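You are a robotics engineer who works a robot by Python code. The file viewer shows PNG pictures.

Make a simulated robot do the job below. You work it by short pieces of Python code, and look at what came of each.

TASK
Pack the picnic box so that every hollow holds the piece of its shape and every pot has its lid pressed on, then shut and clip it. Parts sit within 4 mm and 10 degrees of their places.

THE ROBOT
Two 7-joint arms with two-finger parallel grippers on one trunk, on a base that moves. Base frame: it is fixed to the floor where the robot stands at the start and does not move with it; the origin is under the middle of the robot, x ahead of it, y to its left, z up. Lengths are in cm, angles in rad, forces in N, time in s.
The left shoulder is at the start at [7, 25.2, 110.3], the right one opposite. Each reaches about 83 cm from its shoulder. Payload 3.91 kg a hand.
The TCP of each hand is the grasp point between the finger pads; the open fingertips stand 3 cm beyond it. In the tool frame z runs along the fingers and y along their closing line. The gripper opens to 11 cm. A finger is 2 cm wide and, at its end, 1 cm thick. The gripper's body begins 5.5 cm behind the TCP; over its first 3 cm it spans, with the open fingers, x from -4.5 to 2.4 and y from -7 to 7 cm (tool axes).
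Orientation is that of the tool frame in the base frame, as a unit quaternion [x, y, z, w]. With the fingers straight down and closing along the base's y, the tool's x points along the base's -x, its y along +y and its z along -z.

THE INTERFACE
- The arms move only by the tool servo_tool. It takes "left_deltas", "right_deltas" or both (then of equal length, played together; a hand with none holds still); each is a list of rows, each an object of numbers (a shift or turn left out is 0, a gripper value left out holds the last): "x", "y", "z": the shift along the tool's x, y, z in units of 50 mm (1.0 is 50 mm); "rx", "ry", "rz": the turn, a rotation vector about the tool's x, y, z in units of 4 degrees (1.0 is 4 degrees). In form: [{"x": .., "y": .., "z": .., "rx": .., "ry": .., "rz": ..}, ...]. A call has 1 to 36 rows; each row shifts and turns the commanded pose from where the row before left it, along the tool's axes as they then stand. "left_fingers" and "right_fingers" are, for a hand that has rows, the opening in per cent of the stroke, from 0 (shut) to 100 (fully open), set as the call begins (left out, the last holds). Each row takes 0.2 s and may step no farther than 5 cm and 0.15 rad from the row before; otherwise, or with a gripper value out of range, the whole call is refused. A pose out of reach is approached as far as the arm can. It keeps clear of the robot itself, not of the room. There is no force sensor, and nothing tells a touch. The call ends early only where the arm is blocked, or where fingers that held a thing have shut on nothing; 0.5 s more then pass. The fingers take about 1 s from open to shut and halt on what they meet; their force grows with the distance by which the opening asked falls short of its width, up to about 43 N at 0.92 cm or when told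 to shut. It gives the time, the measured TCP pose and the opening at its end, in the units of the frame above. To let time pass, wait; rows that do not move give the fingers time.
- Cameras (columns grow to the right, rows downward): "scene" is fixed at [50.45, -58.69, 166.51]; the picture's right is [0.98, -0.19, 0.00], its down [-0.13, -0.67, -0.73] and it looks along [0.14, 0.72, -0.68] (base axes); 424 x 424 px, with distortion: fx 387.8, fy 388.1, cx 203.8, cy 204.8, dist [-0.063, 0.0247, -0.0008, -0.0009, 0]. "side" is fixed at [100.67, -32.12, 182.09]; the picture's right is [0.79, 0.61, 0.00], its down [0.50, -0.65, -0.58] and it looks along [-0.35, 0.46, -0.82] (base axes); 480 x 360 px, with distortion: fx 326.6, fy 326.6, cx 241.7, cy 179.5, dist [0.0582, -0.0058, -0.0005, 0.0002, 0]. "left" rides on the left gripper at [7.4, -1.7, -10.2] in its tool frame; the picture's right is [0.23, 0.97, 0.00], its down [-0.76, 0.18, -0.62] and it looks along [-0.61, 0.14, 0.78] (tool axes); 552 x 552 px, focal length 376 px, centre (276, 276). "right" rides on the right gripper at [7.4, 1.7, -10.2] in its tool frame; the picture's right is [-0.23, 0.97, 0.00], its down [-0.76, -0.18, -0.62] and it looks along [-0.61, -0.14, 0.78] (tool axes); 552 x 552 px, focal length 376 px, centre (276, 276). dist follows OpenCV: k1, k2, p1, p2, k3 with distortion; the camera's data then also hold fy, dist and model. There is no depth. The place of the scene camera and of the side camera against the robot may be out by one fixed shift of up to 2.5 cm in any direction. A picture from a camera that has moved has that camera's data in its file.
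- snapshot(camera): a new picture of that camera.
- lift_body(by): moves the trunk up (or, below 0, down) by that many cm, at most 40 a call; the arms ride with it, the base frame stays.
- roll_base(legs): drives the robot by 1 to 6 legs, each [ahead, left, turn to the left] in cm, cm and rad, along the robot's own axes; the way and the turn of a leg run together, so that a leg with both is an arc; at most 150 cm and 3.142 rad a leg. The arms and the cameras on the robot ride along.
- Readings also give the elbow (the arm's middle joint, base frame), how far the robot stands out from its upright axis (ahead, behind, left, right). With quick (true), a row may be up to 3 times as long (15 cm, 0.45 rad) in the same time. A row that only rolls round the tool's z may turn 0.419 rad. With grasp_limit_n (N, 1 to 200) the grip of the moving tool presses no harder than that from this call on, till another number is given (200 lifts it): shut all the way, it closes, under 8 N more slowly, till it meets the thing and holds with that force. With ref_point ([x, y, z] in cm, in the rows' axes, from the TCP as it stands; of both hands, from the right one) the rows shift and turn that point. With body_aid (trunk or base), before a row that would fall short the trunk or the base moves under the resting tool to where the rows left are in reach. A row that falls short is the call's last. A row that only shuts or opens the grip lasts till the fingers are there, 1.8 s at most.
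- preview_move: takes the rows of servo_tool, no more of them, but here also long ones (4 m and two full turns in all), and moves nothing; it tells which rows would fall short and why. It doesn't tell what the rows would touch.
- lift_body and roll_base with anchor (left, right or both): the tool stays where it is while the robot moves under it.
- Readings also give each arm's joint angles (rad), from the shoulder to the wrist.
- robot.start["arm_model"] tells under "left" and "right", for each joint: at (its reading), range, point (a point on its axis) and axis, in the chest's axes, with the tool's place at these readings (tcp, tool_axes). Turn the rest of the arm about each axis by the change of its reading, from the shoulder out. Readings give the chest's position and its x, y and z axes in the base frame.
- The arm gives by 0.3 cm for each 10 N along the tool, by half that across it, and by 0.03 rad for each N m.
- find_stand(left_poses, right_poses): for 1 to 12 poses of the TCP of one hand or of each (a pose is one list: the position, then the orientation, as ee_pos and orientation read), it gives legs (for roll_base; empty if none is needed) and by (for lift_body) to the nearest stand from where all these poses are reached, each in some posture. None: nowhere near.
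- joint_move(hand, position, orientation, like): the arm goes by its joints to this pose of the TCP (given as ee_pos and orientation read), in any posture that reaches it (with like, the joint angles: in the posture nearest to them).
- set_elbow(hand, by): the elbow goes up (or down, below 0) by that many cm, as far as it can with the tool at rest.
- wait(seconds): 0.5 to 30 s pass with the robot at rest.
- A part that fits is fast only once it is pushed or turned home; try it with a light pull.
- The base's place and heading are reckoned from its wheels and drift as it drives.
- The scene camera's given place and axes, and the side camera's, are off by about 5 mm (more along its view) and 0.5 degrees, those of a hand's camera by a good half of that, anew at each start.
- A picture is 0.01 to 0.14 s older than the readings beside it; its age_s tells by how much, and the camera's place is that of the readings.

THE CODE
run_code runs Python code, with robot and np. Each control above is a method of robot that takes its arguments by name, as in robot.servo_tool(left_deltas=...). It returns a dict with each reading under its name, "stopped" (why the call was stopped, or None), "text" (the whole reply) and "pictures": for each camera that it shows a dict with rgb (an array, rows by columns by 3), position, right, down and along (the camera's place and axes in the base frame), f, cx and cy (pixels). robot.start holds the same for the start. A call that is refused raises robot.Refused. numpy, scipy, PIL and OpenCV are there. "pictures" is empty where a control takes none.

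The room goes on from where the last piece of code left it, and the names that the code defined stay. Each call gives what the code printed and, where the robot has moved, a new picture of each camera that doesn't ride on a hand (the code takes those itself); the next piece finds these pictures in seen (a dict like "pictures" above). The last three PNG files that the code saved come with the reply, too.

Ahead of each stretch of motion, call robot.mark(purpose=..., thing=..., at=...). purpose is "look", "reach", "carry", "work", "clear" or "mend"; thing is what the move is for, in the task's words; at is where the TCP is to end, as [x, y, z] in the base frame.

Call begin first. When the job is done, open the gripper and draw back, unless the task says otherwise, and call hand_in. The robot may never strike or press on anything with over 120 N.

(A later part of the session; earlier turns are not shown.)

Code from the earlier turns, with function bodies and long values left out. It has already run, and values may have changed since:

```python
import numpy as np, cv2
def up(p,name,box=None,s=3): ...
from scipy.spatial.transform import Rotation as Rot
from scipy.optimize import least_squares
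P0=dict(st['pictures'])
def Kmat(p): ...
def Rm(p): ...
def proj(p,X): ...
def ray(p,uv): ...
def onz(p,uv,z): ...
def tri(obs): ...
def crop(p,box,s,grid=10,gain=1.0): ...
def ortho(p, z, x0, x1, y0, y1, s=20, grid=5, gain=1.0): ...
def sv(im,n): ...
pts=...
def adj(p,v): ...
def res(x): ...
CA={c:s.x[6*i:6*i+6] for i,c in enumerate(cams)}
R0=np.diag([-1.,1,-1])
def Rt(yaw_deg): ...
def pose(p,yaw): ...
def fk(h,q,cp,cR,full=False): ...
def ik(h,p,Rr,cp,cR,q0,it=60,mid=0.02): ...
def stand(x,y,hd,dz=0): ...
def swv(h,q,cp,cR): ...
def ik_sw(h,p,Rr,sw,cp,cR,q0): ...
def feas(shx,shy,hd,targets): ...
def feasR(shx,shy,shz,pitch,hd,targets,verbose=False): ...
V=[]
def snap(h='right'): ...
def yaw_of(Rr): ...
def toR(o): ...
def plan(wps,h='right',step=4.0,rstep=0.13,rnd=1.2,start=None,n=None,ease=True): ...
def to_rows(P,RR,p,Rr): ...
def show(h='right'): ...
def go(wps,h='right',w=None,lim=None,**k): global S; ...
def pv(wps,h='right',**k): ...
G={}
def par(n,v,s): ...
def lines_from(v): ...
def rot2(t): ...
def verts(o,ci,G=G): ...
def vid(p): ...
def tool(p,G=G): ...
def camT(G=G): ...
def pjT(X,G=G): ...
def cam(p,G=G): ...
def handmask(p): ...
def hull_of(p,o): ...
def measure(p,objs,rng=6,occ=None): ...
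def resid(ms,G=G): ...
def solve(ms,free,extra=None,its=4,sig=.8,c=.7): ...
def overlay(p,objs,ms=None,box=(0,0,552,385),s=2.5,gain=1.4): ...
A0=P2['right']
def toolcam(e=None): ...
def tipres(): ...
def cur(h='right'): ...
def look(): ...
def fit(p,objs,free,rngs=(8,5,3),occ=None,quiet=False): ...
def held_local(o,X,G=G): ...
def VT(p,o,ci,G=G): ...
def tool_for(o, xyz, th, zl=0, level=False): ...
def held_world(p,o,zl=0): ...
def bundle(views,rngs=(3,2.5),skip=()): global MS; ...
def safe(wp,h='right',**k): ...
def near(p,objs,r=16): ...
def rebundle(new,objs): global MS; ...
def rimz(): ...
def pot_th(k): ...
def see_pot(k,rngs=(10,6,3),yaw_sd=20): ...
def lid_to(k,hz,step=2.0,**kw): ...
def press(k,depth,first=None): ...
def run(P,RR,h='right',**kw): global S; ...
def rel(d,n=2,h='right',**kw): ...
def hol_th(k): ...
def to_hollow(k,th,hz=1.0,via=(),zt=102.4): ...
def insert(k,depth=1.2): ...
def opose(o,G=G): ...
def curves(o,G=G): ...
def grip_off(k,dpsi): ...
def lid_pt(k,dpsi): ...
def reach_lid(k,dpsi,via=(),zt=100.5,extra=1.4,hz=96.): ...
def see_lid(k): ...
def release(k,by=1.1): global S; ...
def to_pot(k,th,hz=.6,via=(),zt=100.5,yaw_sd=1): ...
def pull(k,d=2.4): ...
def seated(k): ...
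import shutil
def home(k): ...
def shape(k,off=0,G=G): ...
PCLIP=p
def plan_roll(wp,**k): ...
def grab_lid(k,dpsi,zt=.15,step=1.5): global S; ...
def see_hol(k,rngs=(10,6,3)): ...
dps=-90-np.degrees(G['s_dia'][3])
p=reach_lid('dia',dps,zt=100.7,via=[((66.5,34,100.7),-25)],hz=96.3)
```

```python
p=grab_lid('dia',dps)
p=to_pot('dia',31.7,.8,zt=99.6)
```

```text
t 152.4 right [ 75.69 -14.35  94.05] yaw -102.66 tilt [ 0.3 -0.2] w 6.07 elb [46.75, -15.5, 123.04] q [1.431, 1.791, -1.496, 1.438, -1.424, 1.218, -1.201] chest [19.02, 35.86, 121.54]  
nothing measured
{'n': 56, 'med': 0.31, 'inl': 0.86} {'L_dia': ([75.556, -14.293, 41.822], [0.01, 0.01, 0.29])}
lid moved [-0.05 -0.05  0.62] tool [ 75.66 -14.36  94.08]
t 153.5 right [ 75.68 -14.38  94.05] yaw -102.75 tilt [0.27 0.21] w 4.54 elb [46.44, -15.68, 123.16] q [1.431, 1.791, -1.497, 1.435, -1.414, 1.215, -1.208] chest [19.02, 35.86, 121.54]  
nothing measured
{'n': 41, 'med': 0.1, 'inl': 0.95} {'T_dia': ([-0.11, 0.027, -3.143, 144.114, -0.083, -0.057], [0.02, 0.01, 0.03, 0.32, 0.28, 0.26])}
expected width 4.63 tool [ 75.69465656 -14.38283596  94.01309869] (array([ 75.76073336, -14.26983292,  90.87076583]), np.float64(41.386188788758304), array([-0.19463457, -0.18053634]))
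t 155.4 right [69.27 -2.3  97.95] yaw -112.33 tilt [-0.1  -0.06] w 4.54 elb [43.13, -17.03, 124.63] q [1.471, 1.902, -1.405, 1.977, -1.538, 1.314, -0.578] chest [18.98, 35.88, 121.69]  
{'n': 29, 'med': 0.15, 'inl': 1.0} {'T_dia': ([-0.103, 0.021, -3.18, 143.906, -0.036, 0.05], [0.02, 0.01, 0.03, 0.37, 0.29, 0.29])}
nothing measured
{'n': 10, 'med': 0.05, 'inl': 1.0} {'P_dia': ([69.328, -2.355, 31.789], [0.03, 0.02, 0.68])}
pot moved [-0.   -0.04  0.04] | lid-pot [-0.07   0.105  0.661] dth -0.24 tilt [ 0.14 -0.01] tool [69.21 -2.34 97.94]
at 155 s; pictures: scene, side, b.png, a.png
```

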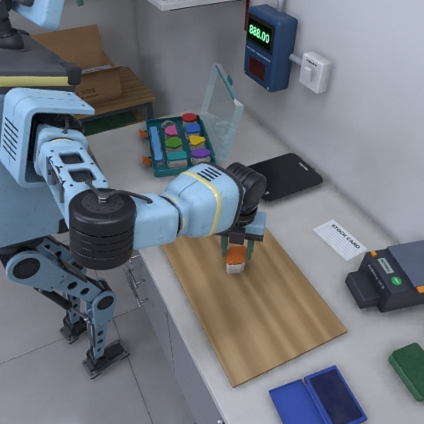

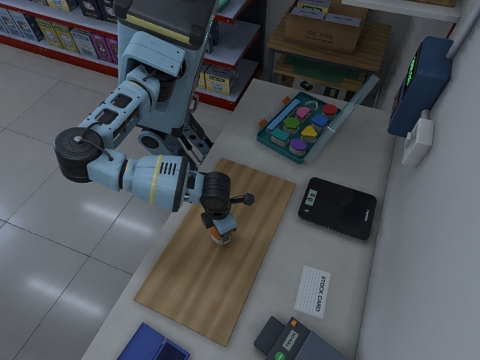

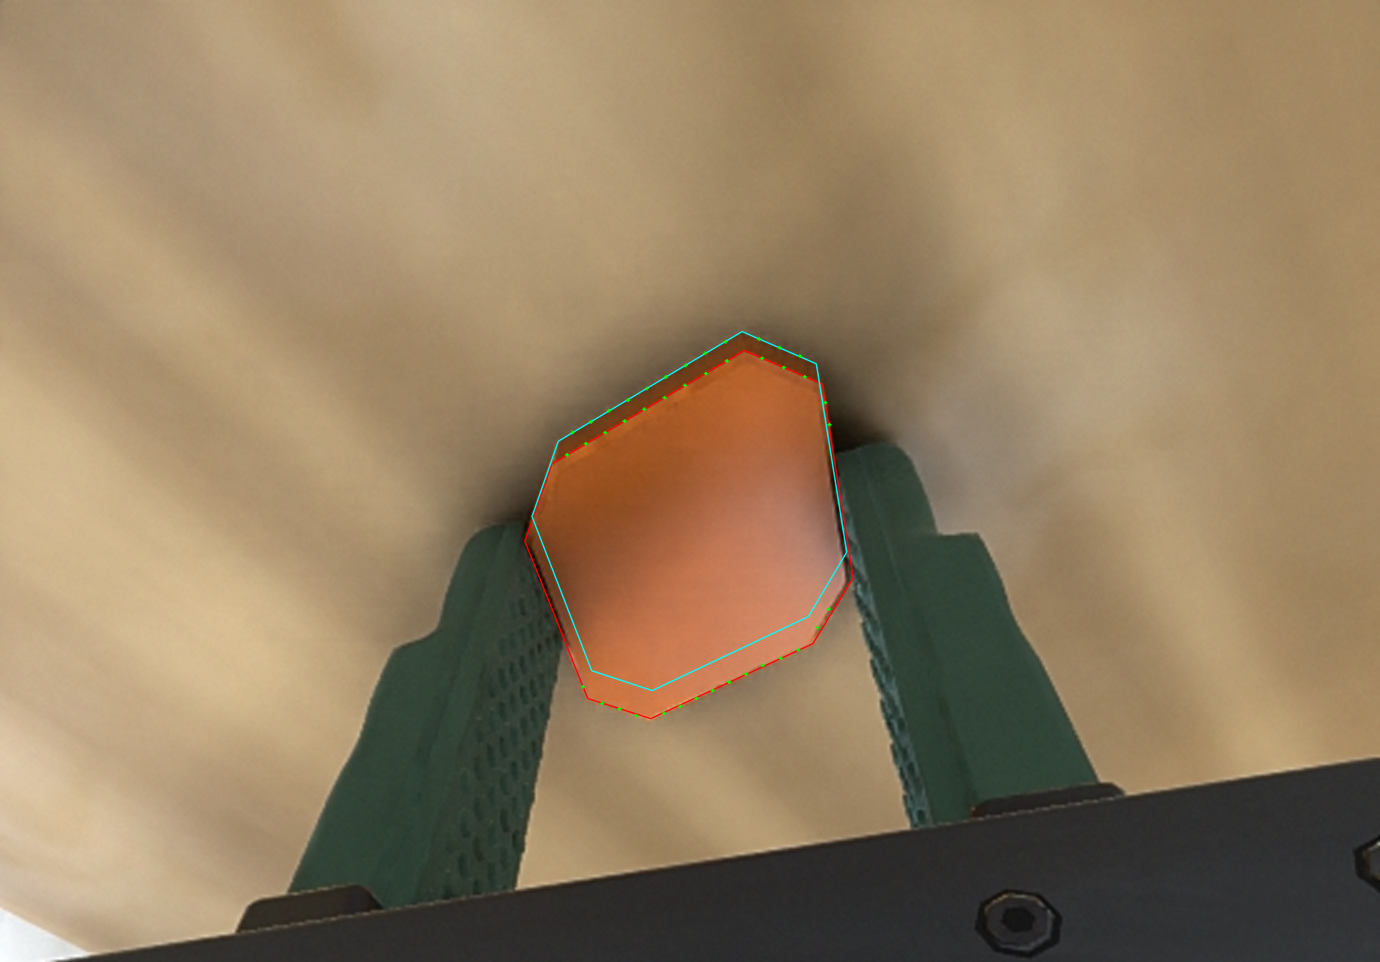

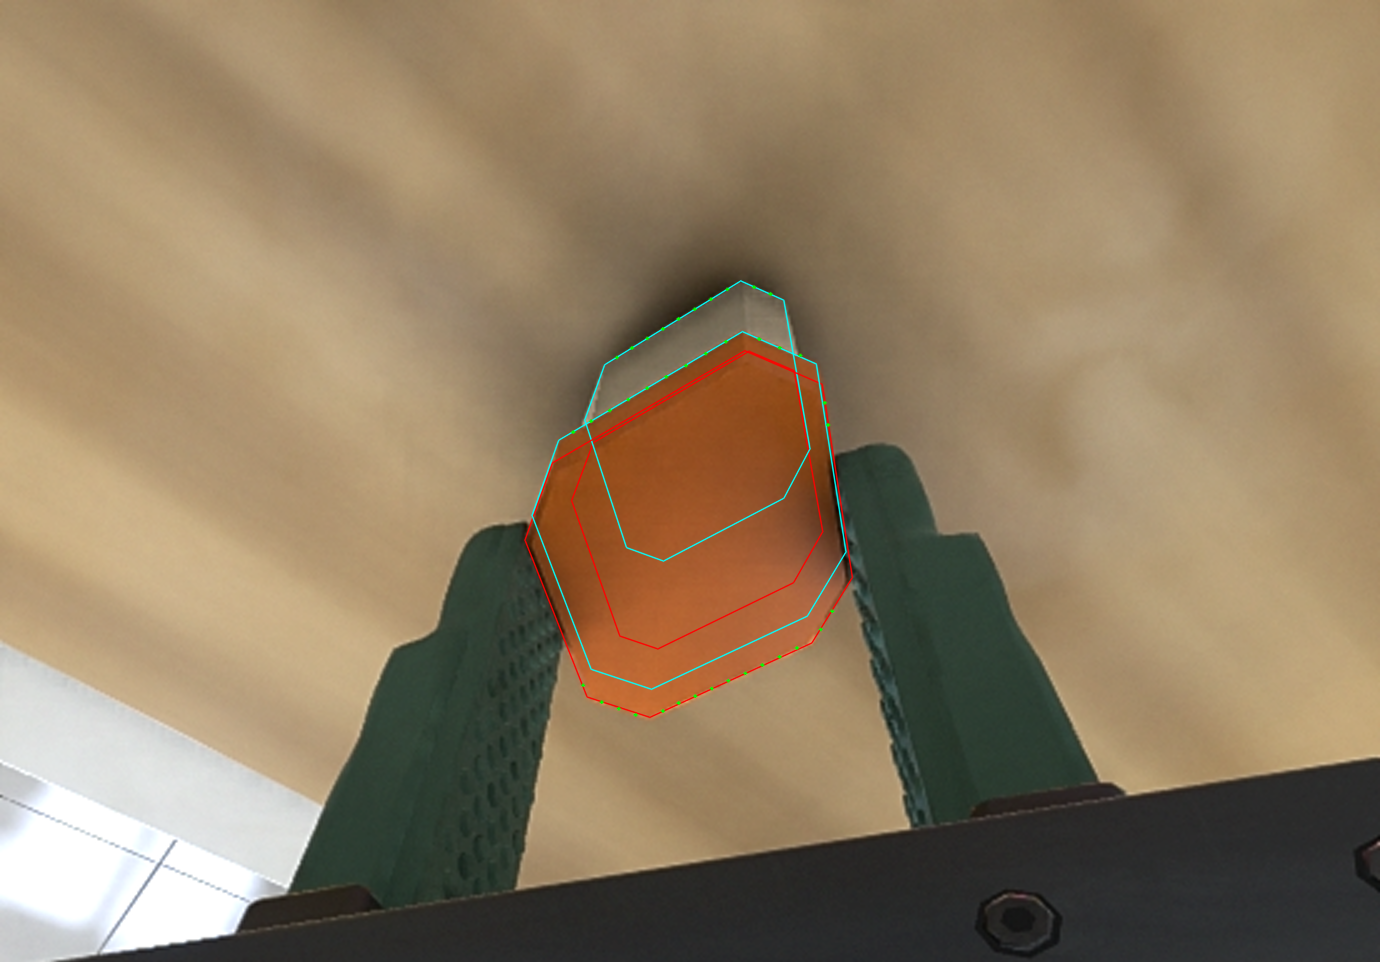

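```python
p=home('dia')
```

```text
t 157.1 right [69.2  -2.3  96.66] yaw -111.92 tilt [0.51 0.07] w 4.54 elb [43.48, -16.7, 124.79] q [1.45, 1.895, -1.433, 1.967, -1.553, 1.26, -0.585] chest [18.64, 35.97, 121.74]  
{'n': 32, 'med': 0.15, 'inl': 1.0} {'T_dia': ([-0.109, 0.02, -3.158, 143.808, 0.049, -0.001], [0.02, 0.01, 0.03, 0.35, 0.28, 0.28])}
nothing measured
{'n': 10, 'med': 0.09, 'inl': 1.0} {'P_dia': ([69.221, -2.223, 31.89], [0.03, 0.01, 0.44])}
pot moved [-0.11  0.13  0.1 ] | lid-pot [-0.012 -0.004 -0.593] dth -0.04 tilt [-0.53 -0.03] tool [69.12 -2.32 96.67]
t 158.2 right [69.24 -2.52 98.21] yaw -111.86 tilt [ 0.16 -0.03] w 4.54 elb [42.87, -16.54, 125.02] q [1.452, 1.913, -1.391, 1.979, -1.531, 1.304, -0.593] chest [18.98, 35.92, 121.77]  
nothing measured
{'n': 39, 'med': 0.22, 'inl': 1.0} {'T_dia': ([-0.085, 0.02, -3.202, 143.871, -0.025, -0.275], [0.01, 0.01, 0.03, 0.34, 0.27, 0.21])}
lifted 1.57 pot edge resid [np.float64(0.28)]
at 158 s; pictures: scene, side, a.png, b.png
```

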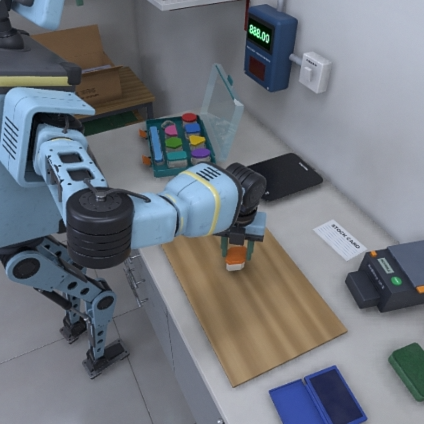

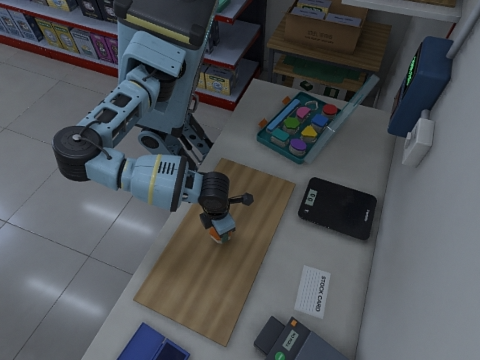

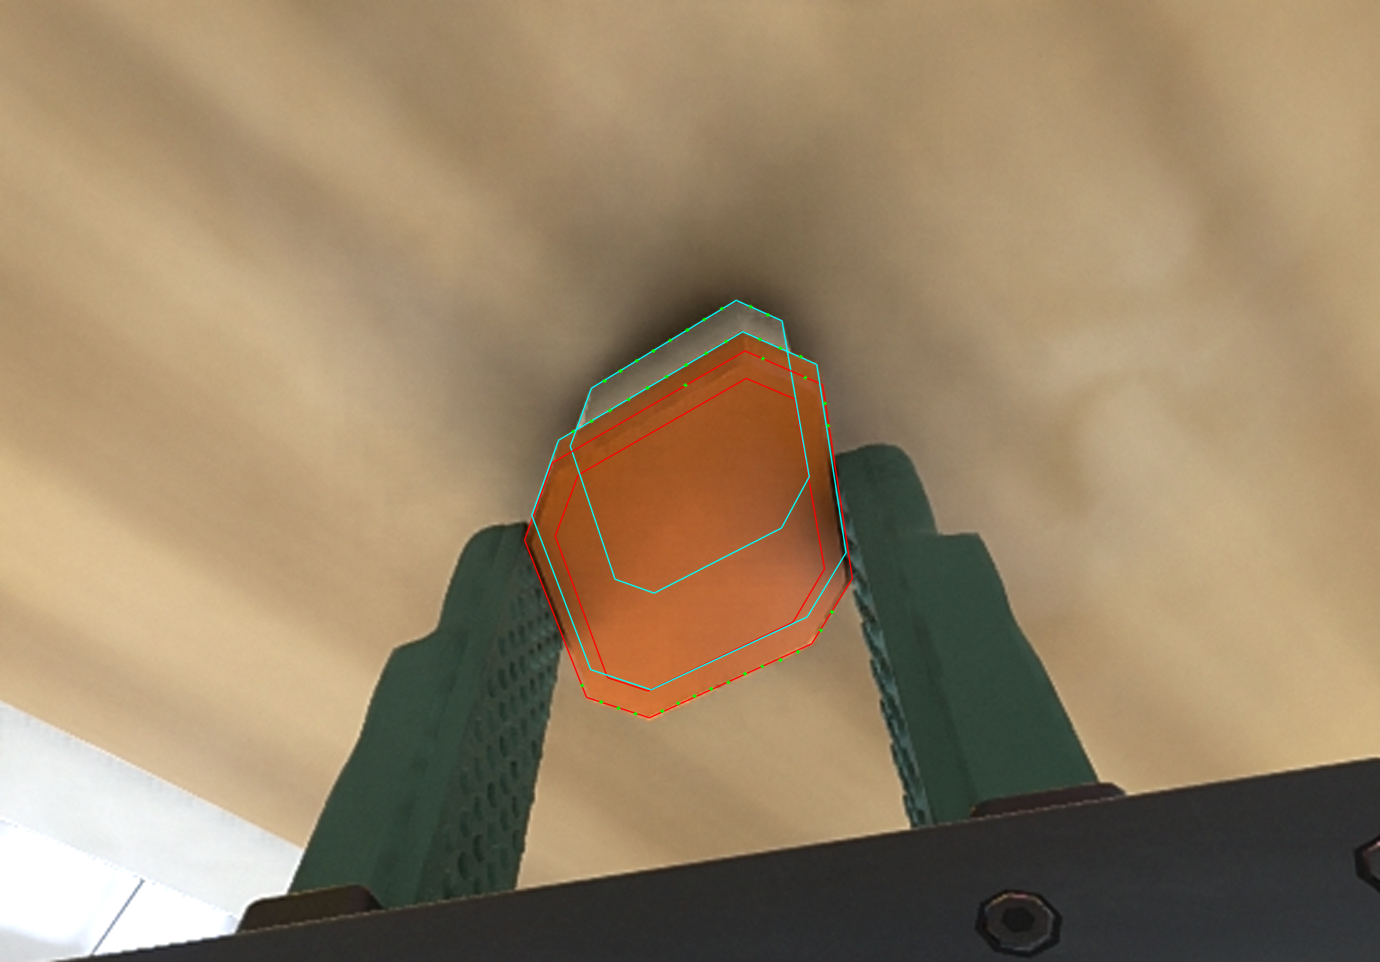

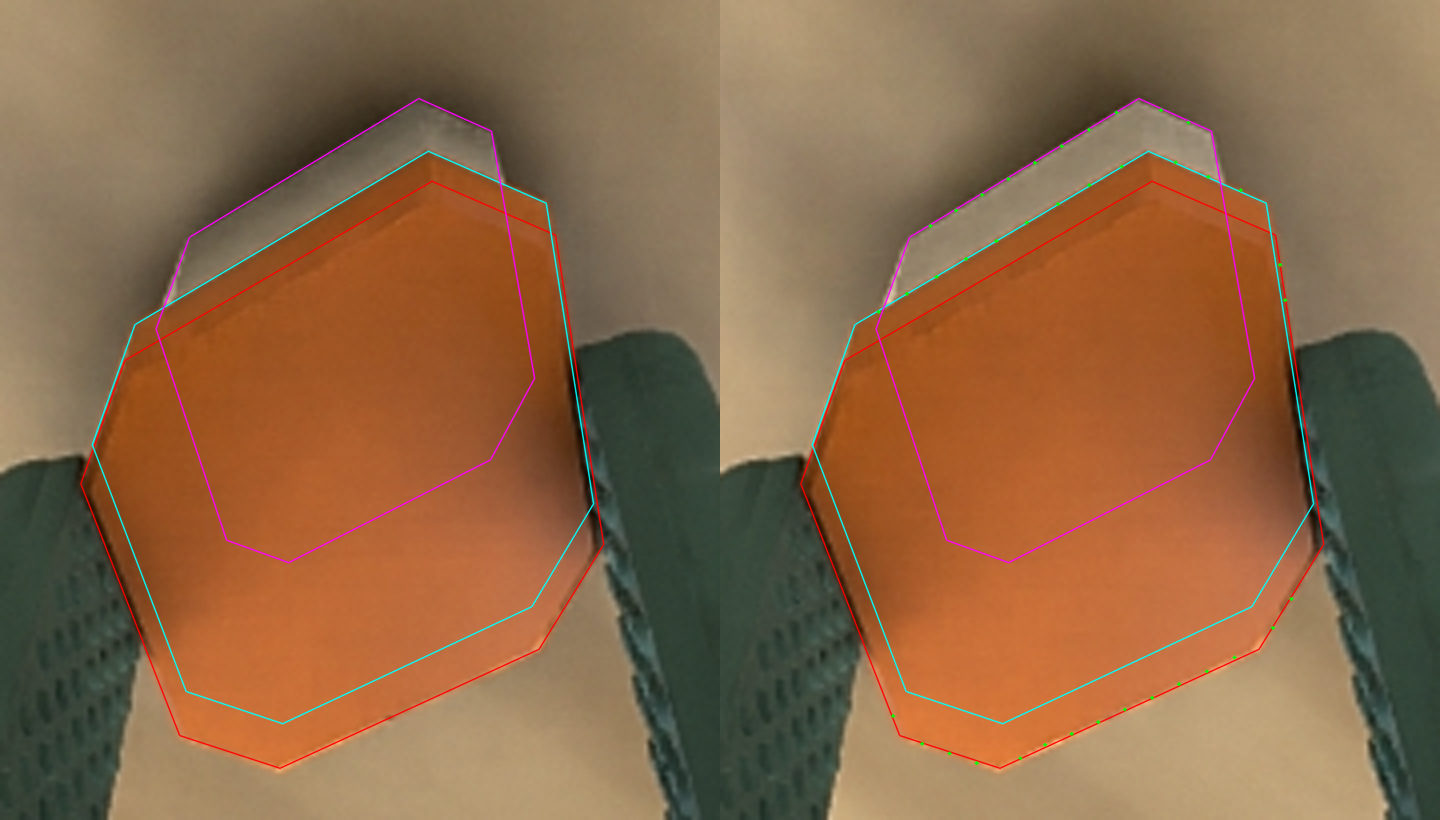

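```python
p=to_hollow('dia',90,1.3,zt=102.3)
```

```text
t 162.6 right [61.57 63.12 99.39] yaw -54.26 tilt [0.1 0.2] w 4.54 elb [61.76, 32.14, 116.19] q [1.723, 0.063, -1.393, 1.229, -1.785, 1.67, -0.534] chest [18.98, 36.06, 121.61]  
{'n': 50, 'med': 0.11, 'inl': 1.0} {'T_dia': ([-0.105, 0.025, -3.15, 144.005, -0.015, -0.254], [0.01, 0.01, 0.03, 0.3, 0.25, 0.17])}
{'n': 75, 'med': 0.69, 'inl': 0.56} {'v72': ([0.009, -0.006, -0.068, -0.0, 0.001, 0.001], [0.05, 0.05, 0.03, 0.0, 0.0, 0.0]), 'box': ([65.011, 51.861, -0.2], [0.05, 0.05, 0.11])}
pot-hollow [0.248 0.177 1.216] dth 0.08 tilt [-0.18  0.12] tool [61.54 63.04 99.43]
at 163 s; pictures: scene, side, a.png
```

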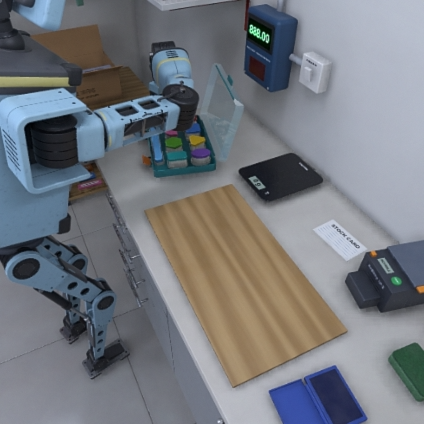

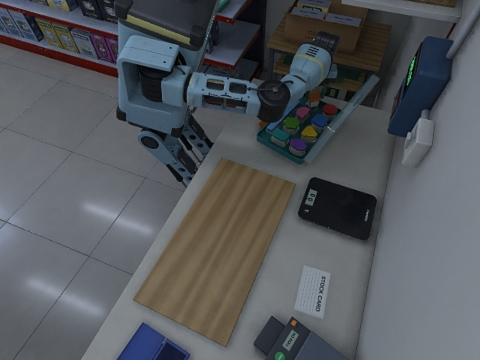

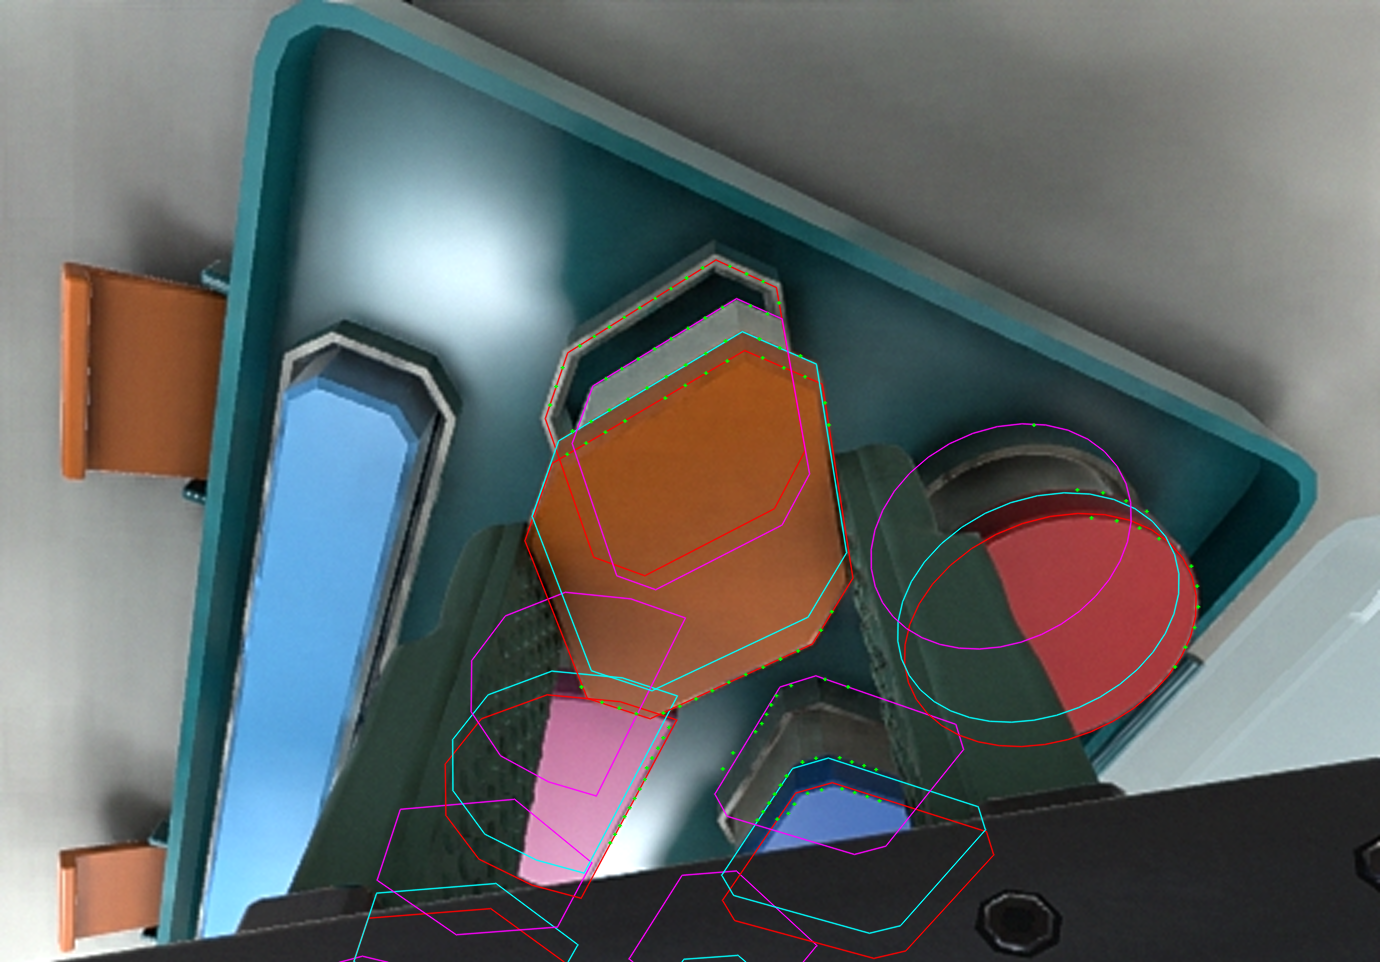

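```python
PCLIP5=p
p=insert('dia');PCLIP6=p;print(seated('dia'))
z0=G['z'][0];G['z'][0]=G['z'][4]-.95;q=opose('H_bar');par('B_bar',q,[1,1,5])
a=overlay(PCLIP5,['B_bar','H_bar'],None,(70,110,210,310),4.5,1.7)
bsave=G['box'].copy();G['box']=np.array([65.08,51.75,-.17]);G['B_bar']=opose('H_bar')
b=overlay(PCLIP,['B_bar','H_bar'],None,(60,20,220,220),4.5,1.7);G['z'][0]=z0;G['box']=bsave
sv(np.hstack([a,b]),'b.png')
PL=snap('left');sv(crop(PL,(0,0,552,390),2.5,20,1.6),'c.png')
```

```text
t 163.9 right [61.54 62.8  97.2 ] yaw -54.10 tilt [ 0.1  -0.05] w 4.54 elb [61.57, 31.79, 114.9] q [1.688, 0.072, -1.415, 1.239, -1.806, 1.639, -0.529] chest [18.94, 36.05, 121.62]  
{'n': 51, 'med': 0.11, 'inl': 0.98} {'T_dia': ([-0.125, 0.032, -3.12, 143.901, -0.042, -0.057], [0.01, 0.01, 0.03, 0.3, 0.25, 0.17])}
{'n': 52, 'med': 0.48, 'inl': 0.75} {'v73': ([-0.049, -0.02, 0.01, 0.0, 0.001, -0.002], [0.05, 0.05, 0.03, 0.0, 0.0, 0.0]), 'box': ([65.148, 51.915, -0.106], [0.06, 0.05, 0.11])}
pot-hollow [-0.045 -0.126 -0.977] dth -0.19 tilt [-0.06  0.09] tool [61.37 62.77 97.2 ]
True
at 164 s; pictures: scene, side, a.png, b.png, c.png
```

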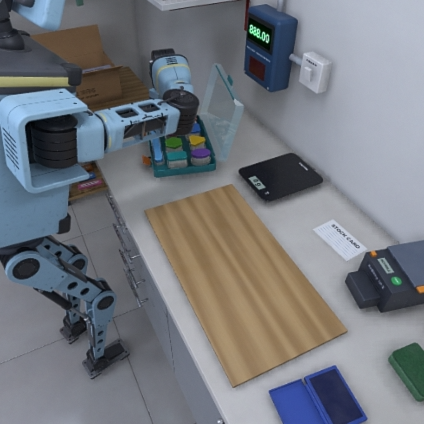

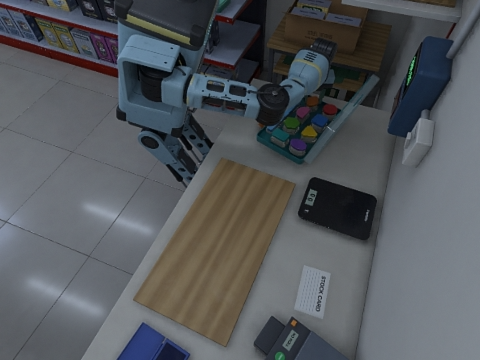

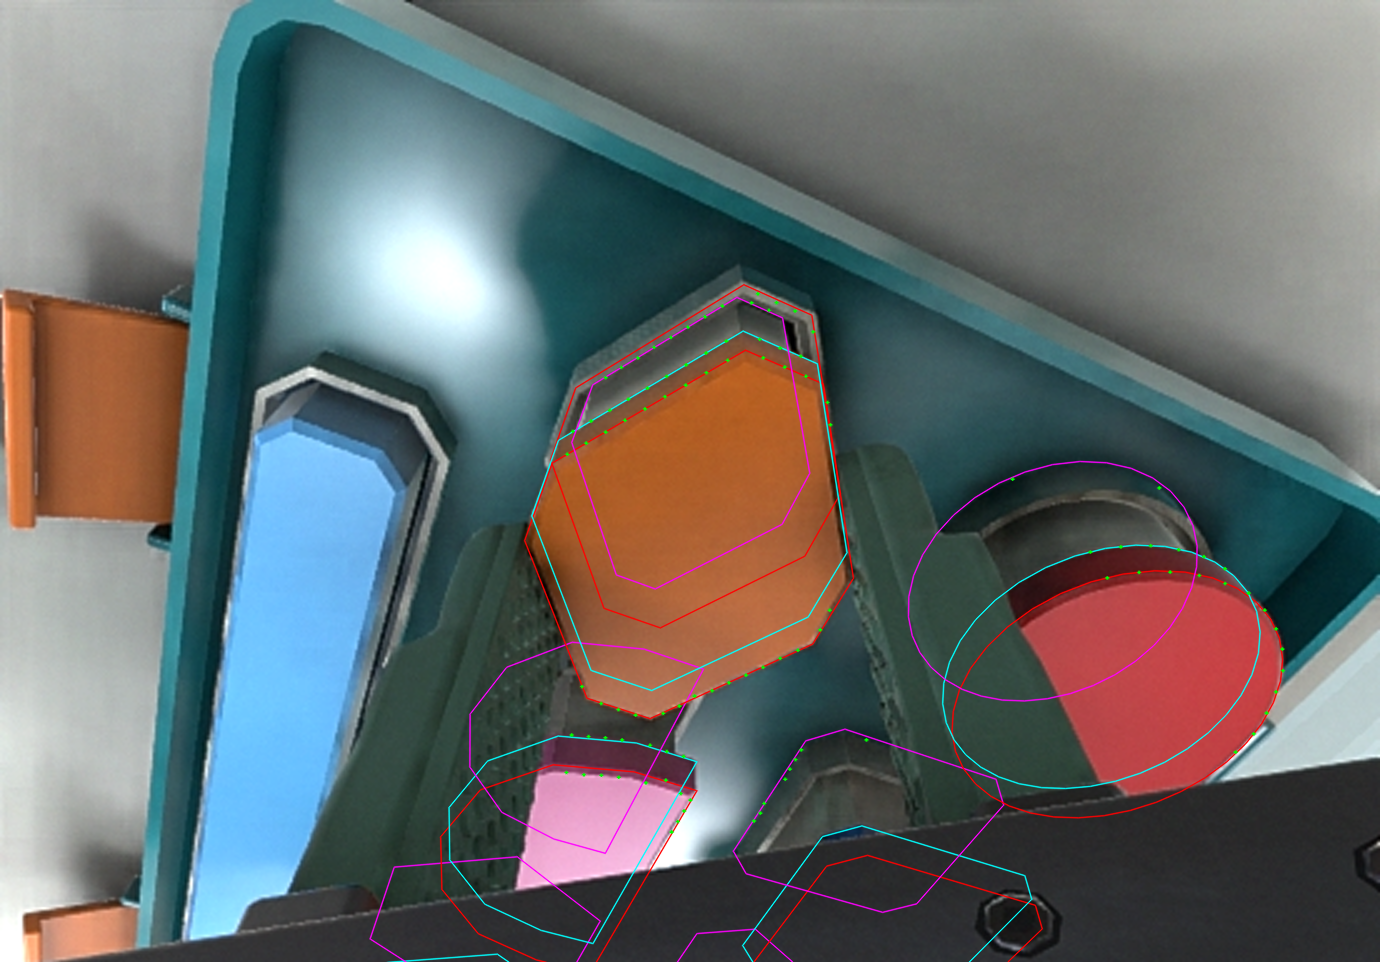

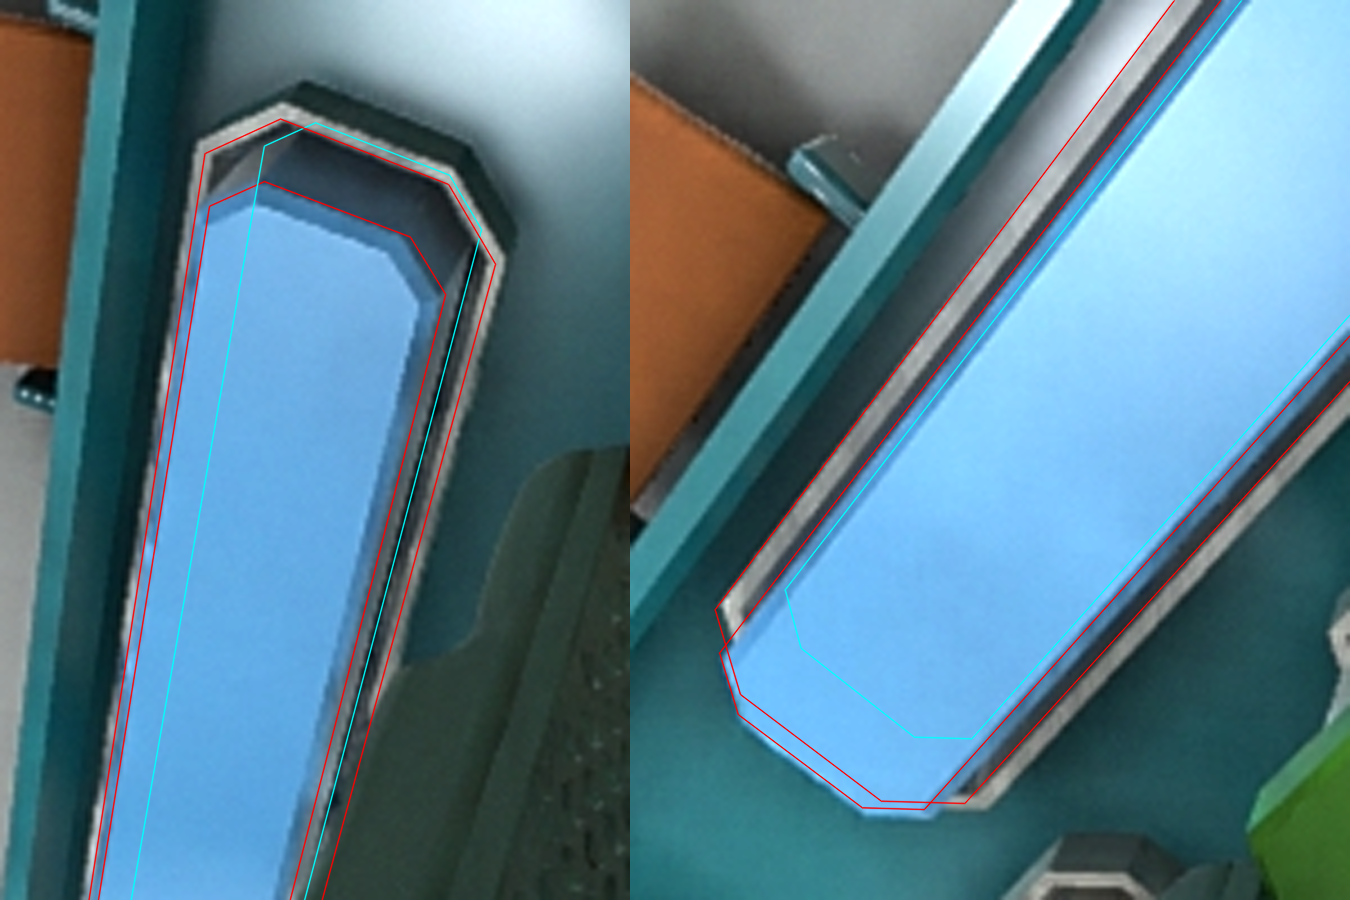

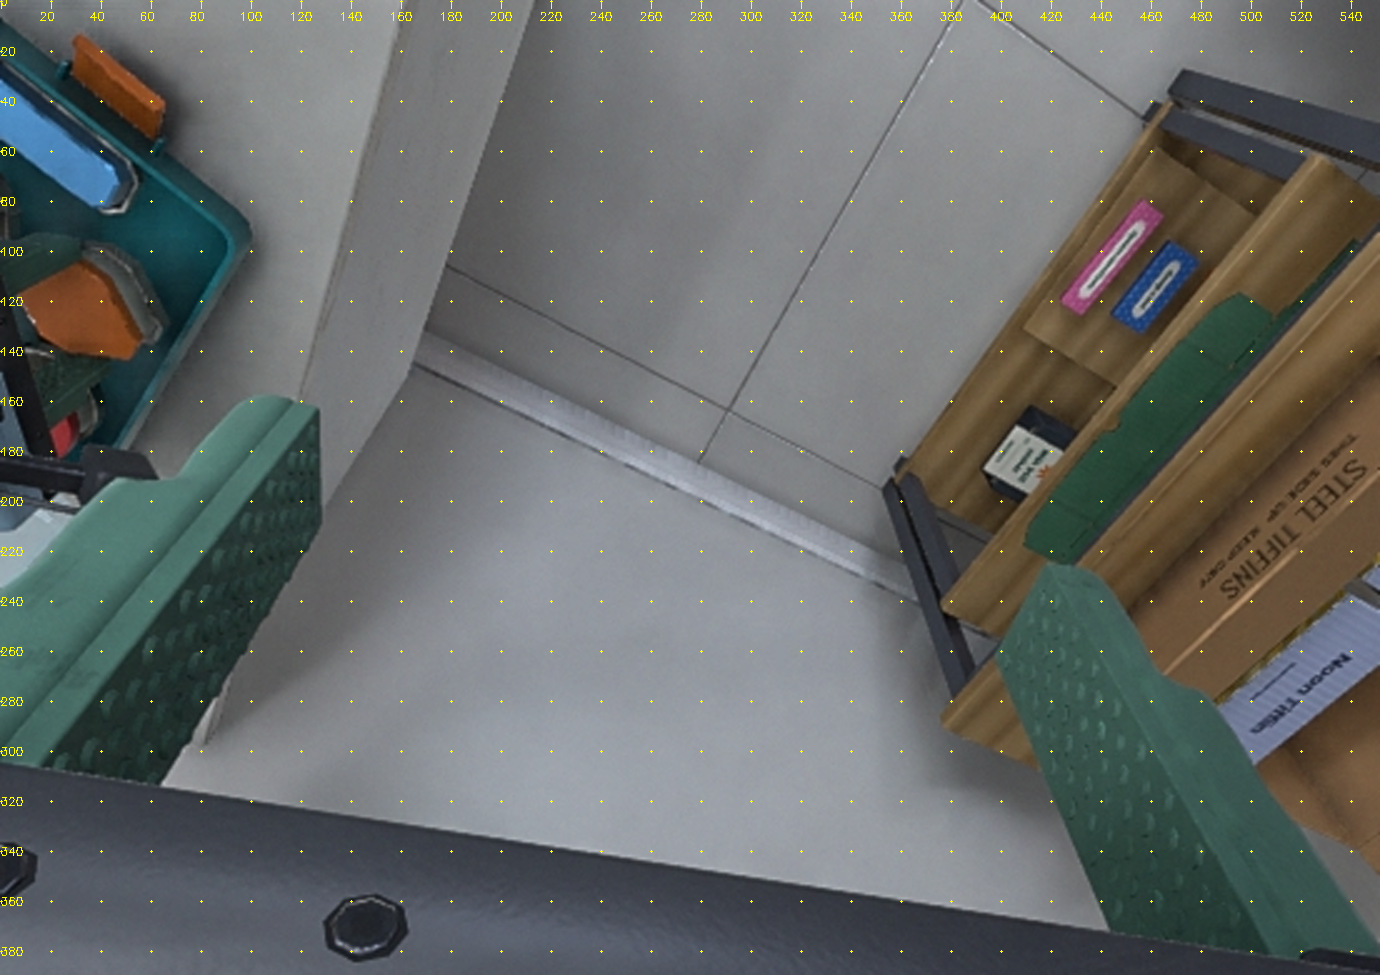

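```python
byid={v['id']:v for v in V if 'id' in v}
def T3(*obs):
    X,e=tri([(cam(byid[v]),np.array(uv)/2.5-.3) for v,uv in obs]);print(np.round(X,2),[x.tolist() for x in e]);return X
T3(('v25',(622,777)),('v47',(133,765)),('v48',(80,836)),('v26',(615,846)),('v19',(791,705)))
T3(('v47',(1097,586)),('v48',(1132,656)),('v72',(1197,660)),('v65',(738,712)),('v56',(287,833)))
a=crop(byid['v56'],(445,150,530,260),6,5,2.);b=crop(byid['v72'],(15,95,100,205),6,5,2.)
sv(np.hstack([a,b,crop(PL,(10,0,80,110),6,5,2.)]),'a.png')
# re-register the fixed cameras to the present frame with the lids in the box
sc=robot.snapshot(camera='scene')['pictures']['scene'];sd_=robot.snapshot(camera='side')['pictures']['side']
def avg(c,n=8):
    ps=[robot.snapshot(camera=c)['pictures'][c] for _ in range(n)];q=dict(ps[0]);q['rgb']=np.mean([x['rgb'] for x in ps],0);return q
sc,sd_=avg('scene'),avg('side')
sv(np.hstack([crop(sc,(200,55,250,115),13,5,1.3),crop(sd_,(330,70,385,130),13,5,1.8)]),'b.png')
sv(crop(A0,(150,215,400,370),5.5,10,1.4),'c.png')
```

```text
[73.46 40.79 93.01] [[-1.2, 0.8], [0.2, -0.1], [0.4, -0.2], [0.8, -0.2], [0.4, -0.3]]
[73.51 62.82 92.92] [[-0.4, -0.2], [-0.2, 0.2], [0.0, 0.5], [0.9, 0.8], [0.9, -0.5]]
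at 164 s; pictures: a.png, b.png, c.png
```

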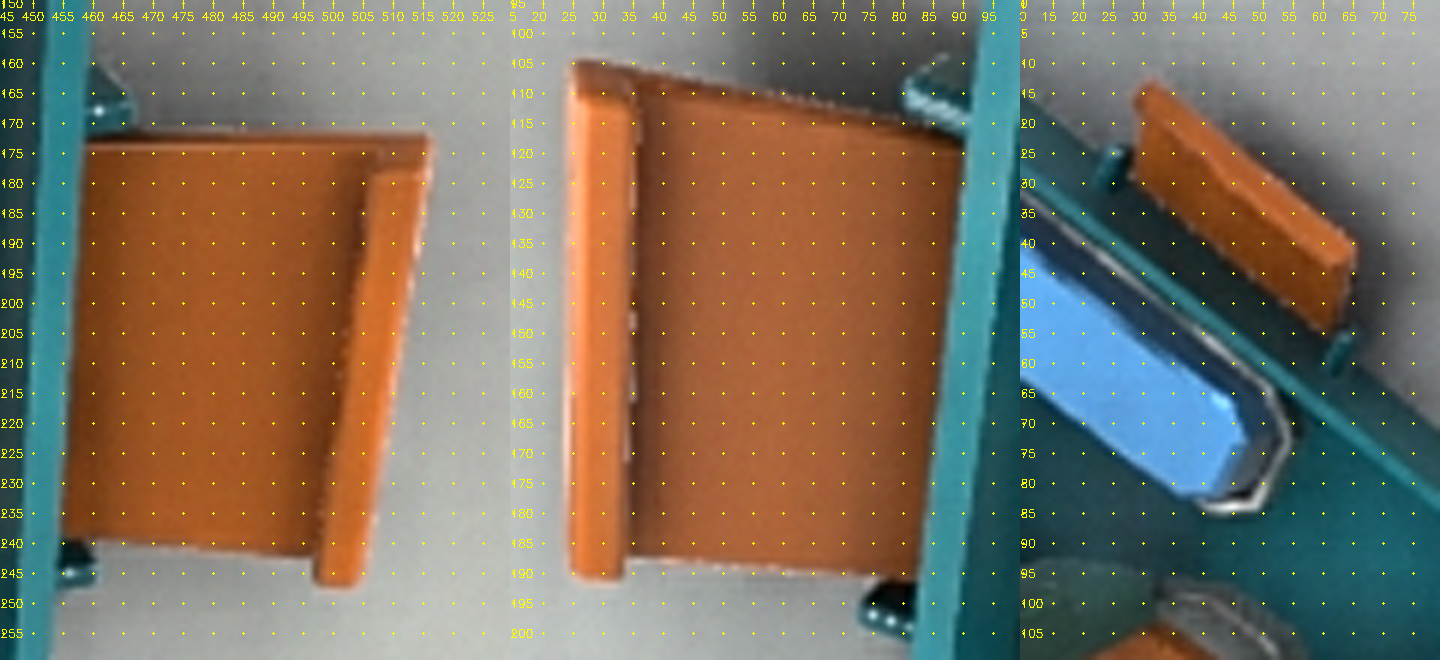

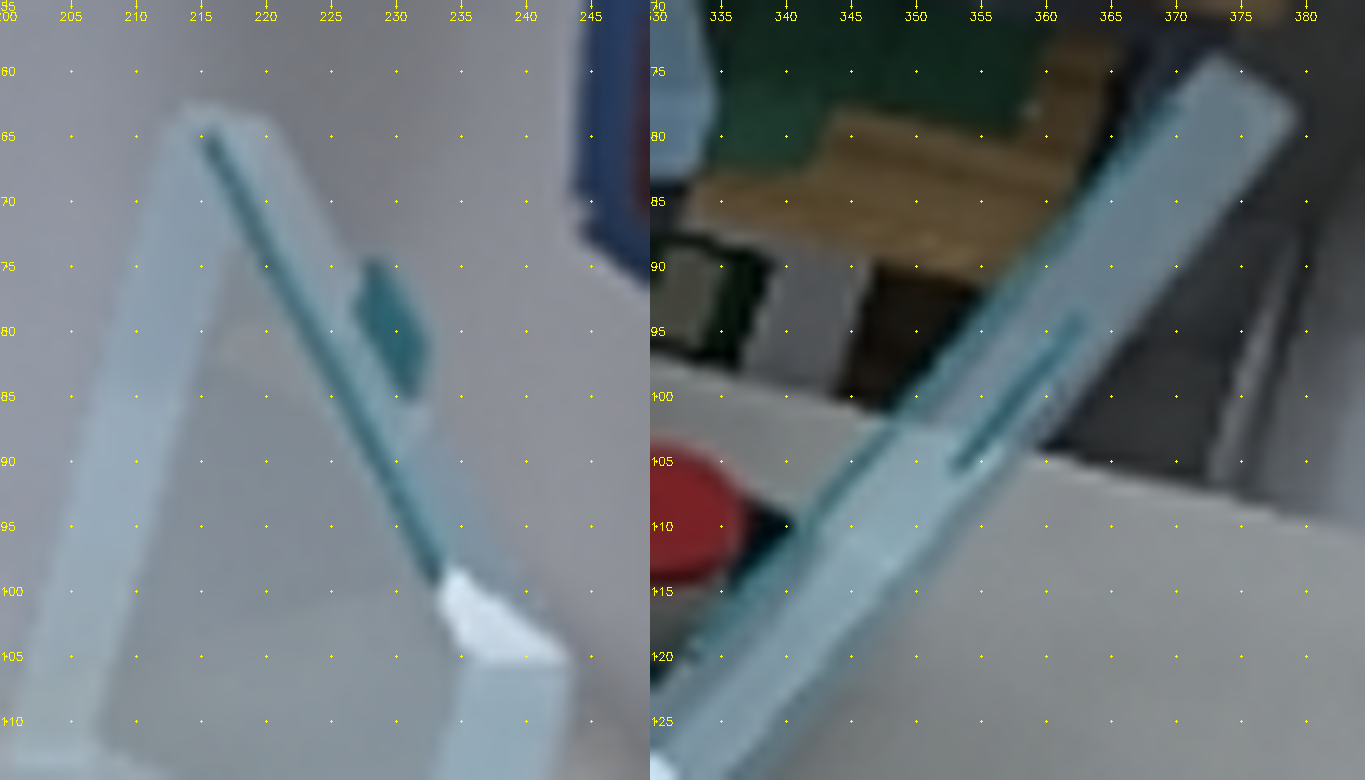

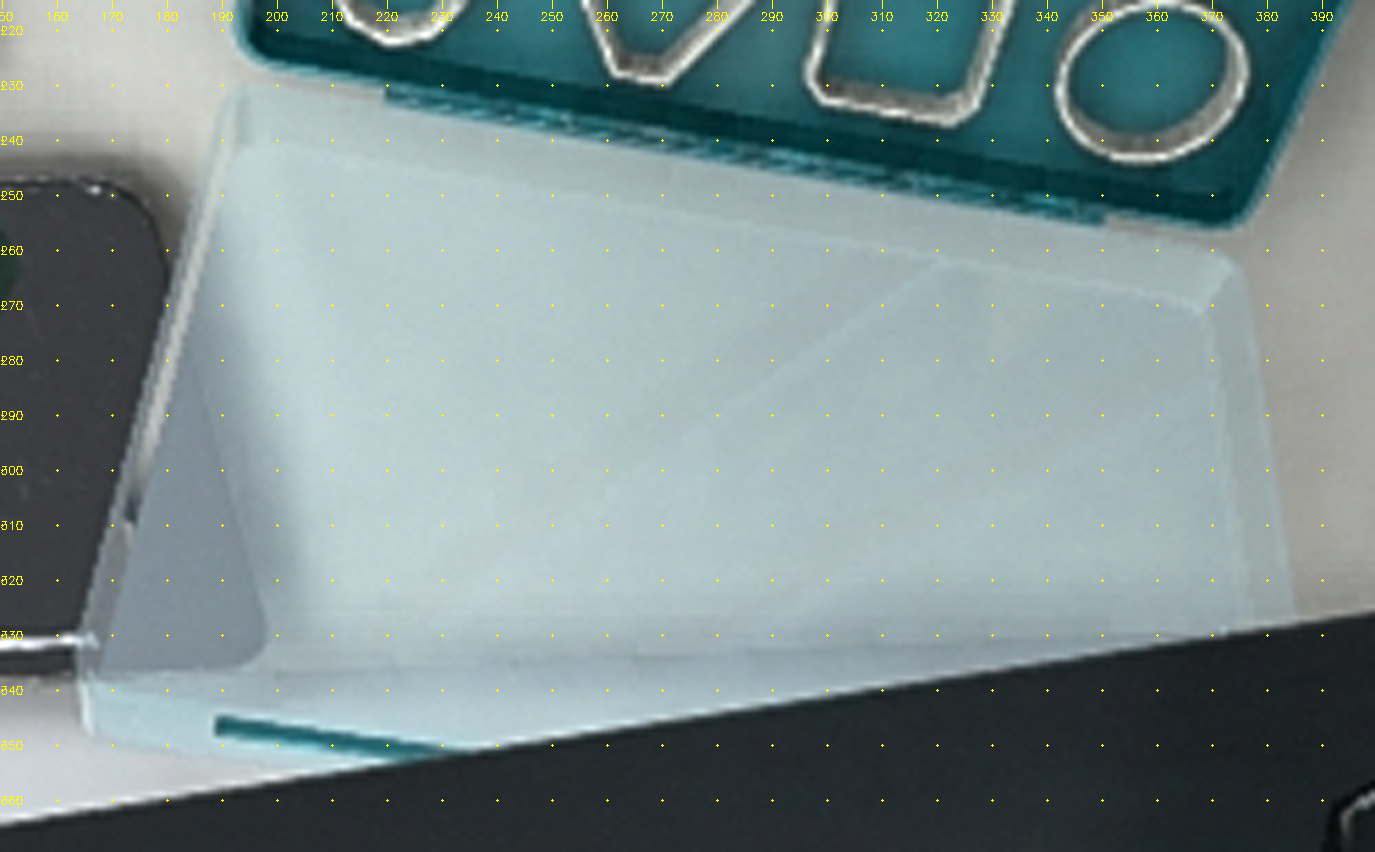

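```python
def T(*obs):
    X,e=tri([(c,np.array(uv,float)) for c,uv in obs]);print(np.round(X,2),[x.tolist() for x in e]);return X
# re-register fixed cameras using the start pictures and hand-measured points
G['box']=np.array([65.05,51.82,-.17]);zr=G['z'][4]
W={'hhex':np.r_[opose('H_hex')[:2],zr],'hrect':np.r_[opose('H_rect')[:2],zr],'hoval':np.r_[opose('H_oval')[:2],zr],'hsq':np.r_[opose('H_sq')[:2],zr],
'purple':[61.5,19.05,91.75],'green':[70.83,21.1,91.75],'yellow':[63.65,11.02,91.75],'sq':[66.27,-15.0,94.1],'oval':[63.27,-8.08,94.1],'dia':[69.33,-2.32,94.1]}
CF={}
for c in('scene','side'):
    f=lambda v:np.r_[np.concatenate([(proj(adj(P0[c],v),np.array(X))-pts[k][c])/.4 for k,X in W.items()]),(v[:3]-CA[c][:3])/.7,v[3:]/.008]
    s_=least_squares(f,CA[c]);CF[c]=adj(P0[c],s_.x);print(c,s_.cost)
print('tab top corners');T((CF['scene'],(228.5,74.3)),(CF['side'],(362.7,93.8)));T((CF['scene'],(232.2,81)),(CF['side'],(353.7,105.2)))
print('tab base');T((CF['scene'],(231.2,85.5)),(CF['side'],(352.8,105.8)))
print('lip ends');T((CF['scene'],(215.7,64.7)),(CF['side'],(370,77)));T((CF['scene'],(233,98.7)),(cam(A0),(189,346.5)))
print('corners');T((CF['scene'],(243,105.5)),(CF['side'],(334,131.5)));T((CF['scene'],(235.5,105.5)),(CF['side'],(326.5,126)),(cam(A0),(164,338)))
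c56,c72=cam(byid['v56']),cam(byid['v72'])
print('clip outer corners');T((c56,(516.5,172)),(c72,(24.5,186)),(PL,(32,12.5)));T((c56,(505,243)),(c72,(25.5,104.5)),(PL,(65.5,39.5)))
print('hook top');T((c56,(511,178)),(c72,(29,191)));T((c56,(500.5,247)),(c72,(30,111)))
print('lugs');T((c56,(465,168)),(c72,(74,197)),(PL,(25.5,25)));T((c56,(459,245)),(c72,(81.5,110)),(PL,(64,56.5)))
print('wall top',onz(c56,[(458.5,160),(453,250)],92.95))
```

```text
scene 1.4168069036848956
side 2.3458377837832125
tab top corners
[ 80.61  54.15 113.74] [[-0.1, -0.2], [-0.0, 0.2]]
[ 80.53  48.3  113.88] [[0.6, 0.9], [-0.0, -1.1]]
tab base
[ 80.28  49.14 112.38] [[-0.1, -0.1], [-0.0, 0.2]]
lip ends
[ 78.63  63.8  112.99] [[-0.2, -0.2], [-0.0, 0.3]]
[ 78.45  39.87 112.84] [[-0.1, 0.1], [0.0, 0.3]]
corners
[ 80.74  36.86 111.99] [[0.2, 0.3], [-0.0, -0.3]]
[ 78.22  36.68 112.43] [[-0.6, 0.0], [-0.2, 0.6], [0.4, 1.7]]
clip outer corners
[50.49 57.67 92.45] [[0.6, -2.2], [-1.1, 3.0], [2.1, 1.8]]
[50.49 61.63 92.46] [[1.0, -2.7], [-2.2, 4.7], [2.4, 2.8]]
hook top
[50.87 57.86 92.73] [[-0.2, 0.0], [-0.2, -0.0]]
[50.87 61.79 92.73] [[-0.2, -0.0], [-0.3, -0.0]]
lugs
[52.49 57.35 91.64] [[0.3, -1.7], [-0.8, 4.2], [2.7, 1.7]]
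[52.52 61.97 91.67] [[0.4, -0.4], [0.0, 5.6], [2.2, 1.2]]
wall top [[53.335776   56.30356477 92.95      ]
 [53.34161949 61.2355668  92.95      ]]
at 164 s; pictures: none, as the robot has not moved
```

```python
def ony(c,uv,y):
    d=ray(c,uv);return (c['position']+d*((y-c['position'][1])/d[:,1])[:,None]).squeeze()
print('wall outer',onz(c72,np.array([(600,119),(1200,410)])/2.5-.3,92.95),onz(cam(byid['v64']),np.array([(912,10),(938,400)])/2.5-.3,92.95))
yw=onz(c72,np.array([(600,119)])/2.5-.3,92.95)[1];print('table',ony(c72,np.array([(600,90),(1200,382)])/2.5-.3,yw))
T((c56,(516.5,172.5)),(c72,(24.7,186)));T((c56,(505.5,243)),(c72,(25.5,105)))
print('clip profile',ony(c56,[(516.5,172),(516.5,177),(507,178),(507,173.5),(460,173.8),(460,171.5)],57.85))
def Rp(psi,a): return Rot.from_euler('z',psi,degrees=True).as_matrix()@Rot.from_euler('y',-(90-a),degrees=True).as_matrix()@R0
RA=Rp(0,62);print(RA[:,2])
HG=np.array([73.5,51.8,92.95])
def lidpt(al,no,ang): # ang: opening angle in degrees
    t=np.radians(ang);return HG+al*np.array([-np.cos(t),0,np.sin(t)])+no*np.array([np.sin(t),0,np.cos(t)])
tg=lidpt(21.55,2.2,103)-2.65*RA[:,2];pre=tg-3*RA[:,2];print(tg,pre)
p0,Rr=cur()
wp=[((p0[0],p0[1],101),Rr),((63,54.5,106),Rp(-30,82)),((72,51.8,118),Rp(0,64)),(pre,RA)]
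arc=[(lidpt(21.55,2.2,a)-2.65*RA[:,2],RA) for a in np.linspace(103,0,9)]
safe(wp+arc,step=4.5,rstep=.2,rnd=0)
release('dia',1.1)
robot.mark(purpose='reach',thing='lid of the picnic box',at=list(tg))
go(wp[:1]+[((62.2,58.7,103.3),Rp(-42,86))],ease=False)
```

```text
wall outer [[58.22983222 67.3931424  92.95      ]
 [69.64632473 67.29648431 92.95      ]] [[63.07329309 67.33957104 92.95      ]
 [68.8439838  67.30356463 92.95      ]]
table [[57.9994294  67.3931424  90.17538774]
 [70.83035075 67.3931424  90.56120253]]
[50.5  57.82 92.4 ] [[-0.6, 0.0], [-0.6, -0.0]]
[50.51 61.83 92.43] [[-0.9, -0.0], [-1.1, -0.2]]
clip profile [[50.43541427 57.85       92.32109587]
 [50.6444113  57.85       92.76902887]
 [51.01421864 57.85       92.68223648]
 [50.83130934 57.85       92.27545845]
 [52.60060403 57.85       91.3442793 ]
 [52.51545234 57.85       91.11041627]]
[ 0.46947156  0.         -0.88294759]
[ 79.24720972  51.8        115.7925937 ] [ 77.83879503  51.8        118.44143648]
t 164.5 right [61.16 62.68 97.02] yaw -54.10 tilt [0.15 0.05] w 5.64 elb [61.4, 31.66, 114.83] q [1.684, 0.075, -1.417, 1.248, -1.808, 1.635, -0.525] chest [18.97, 36.06, 121.6]  
t 165.6 right [ 62.43  58.74 103.4 ] yaw -42.10 tilt [ 2.59 -2.84] w 5.64 elb [63.14, 29.04, 118.16] q [1.792, 0.173, -1.389, 1.396, -1.731, 1.773, -0.686] chest [18.95, 36.05, 121.61]
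at 166 s; pictures: scene, side
```

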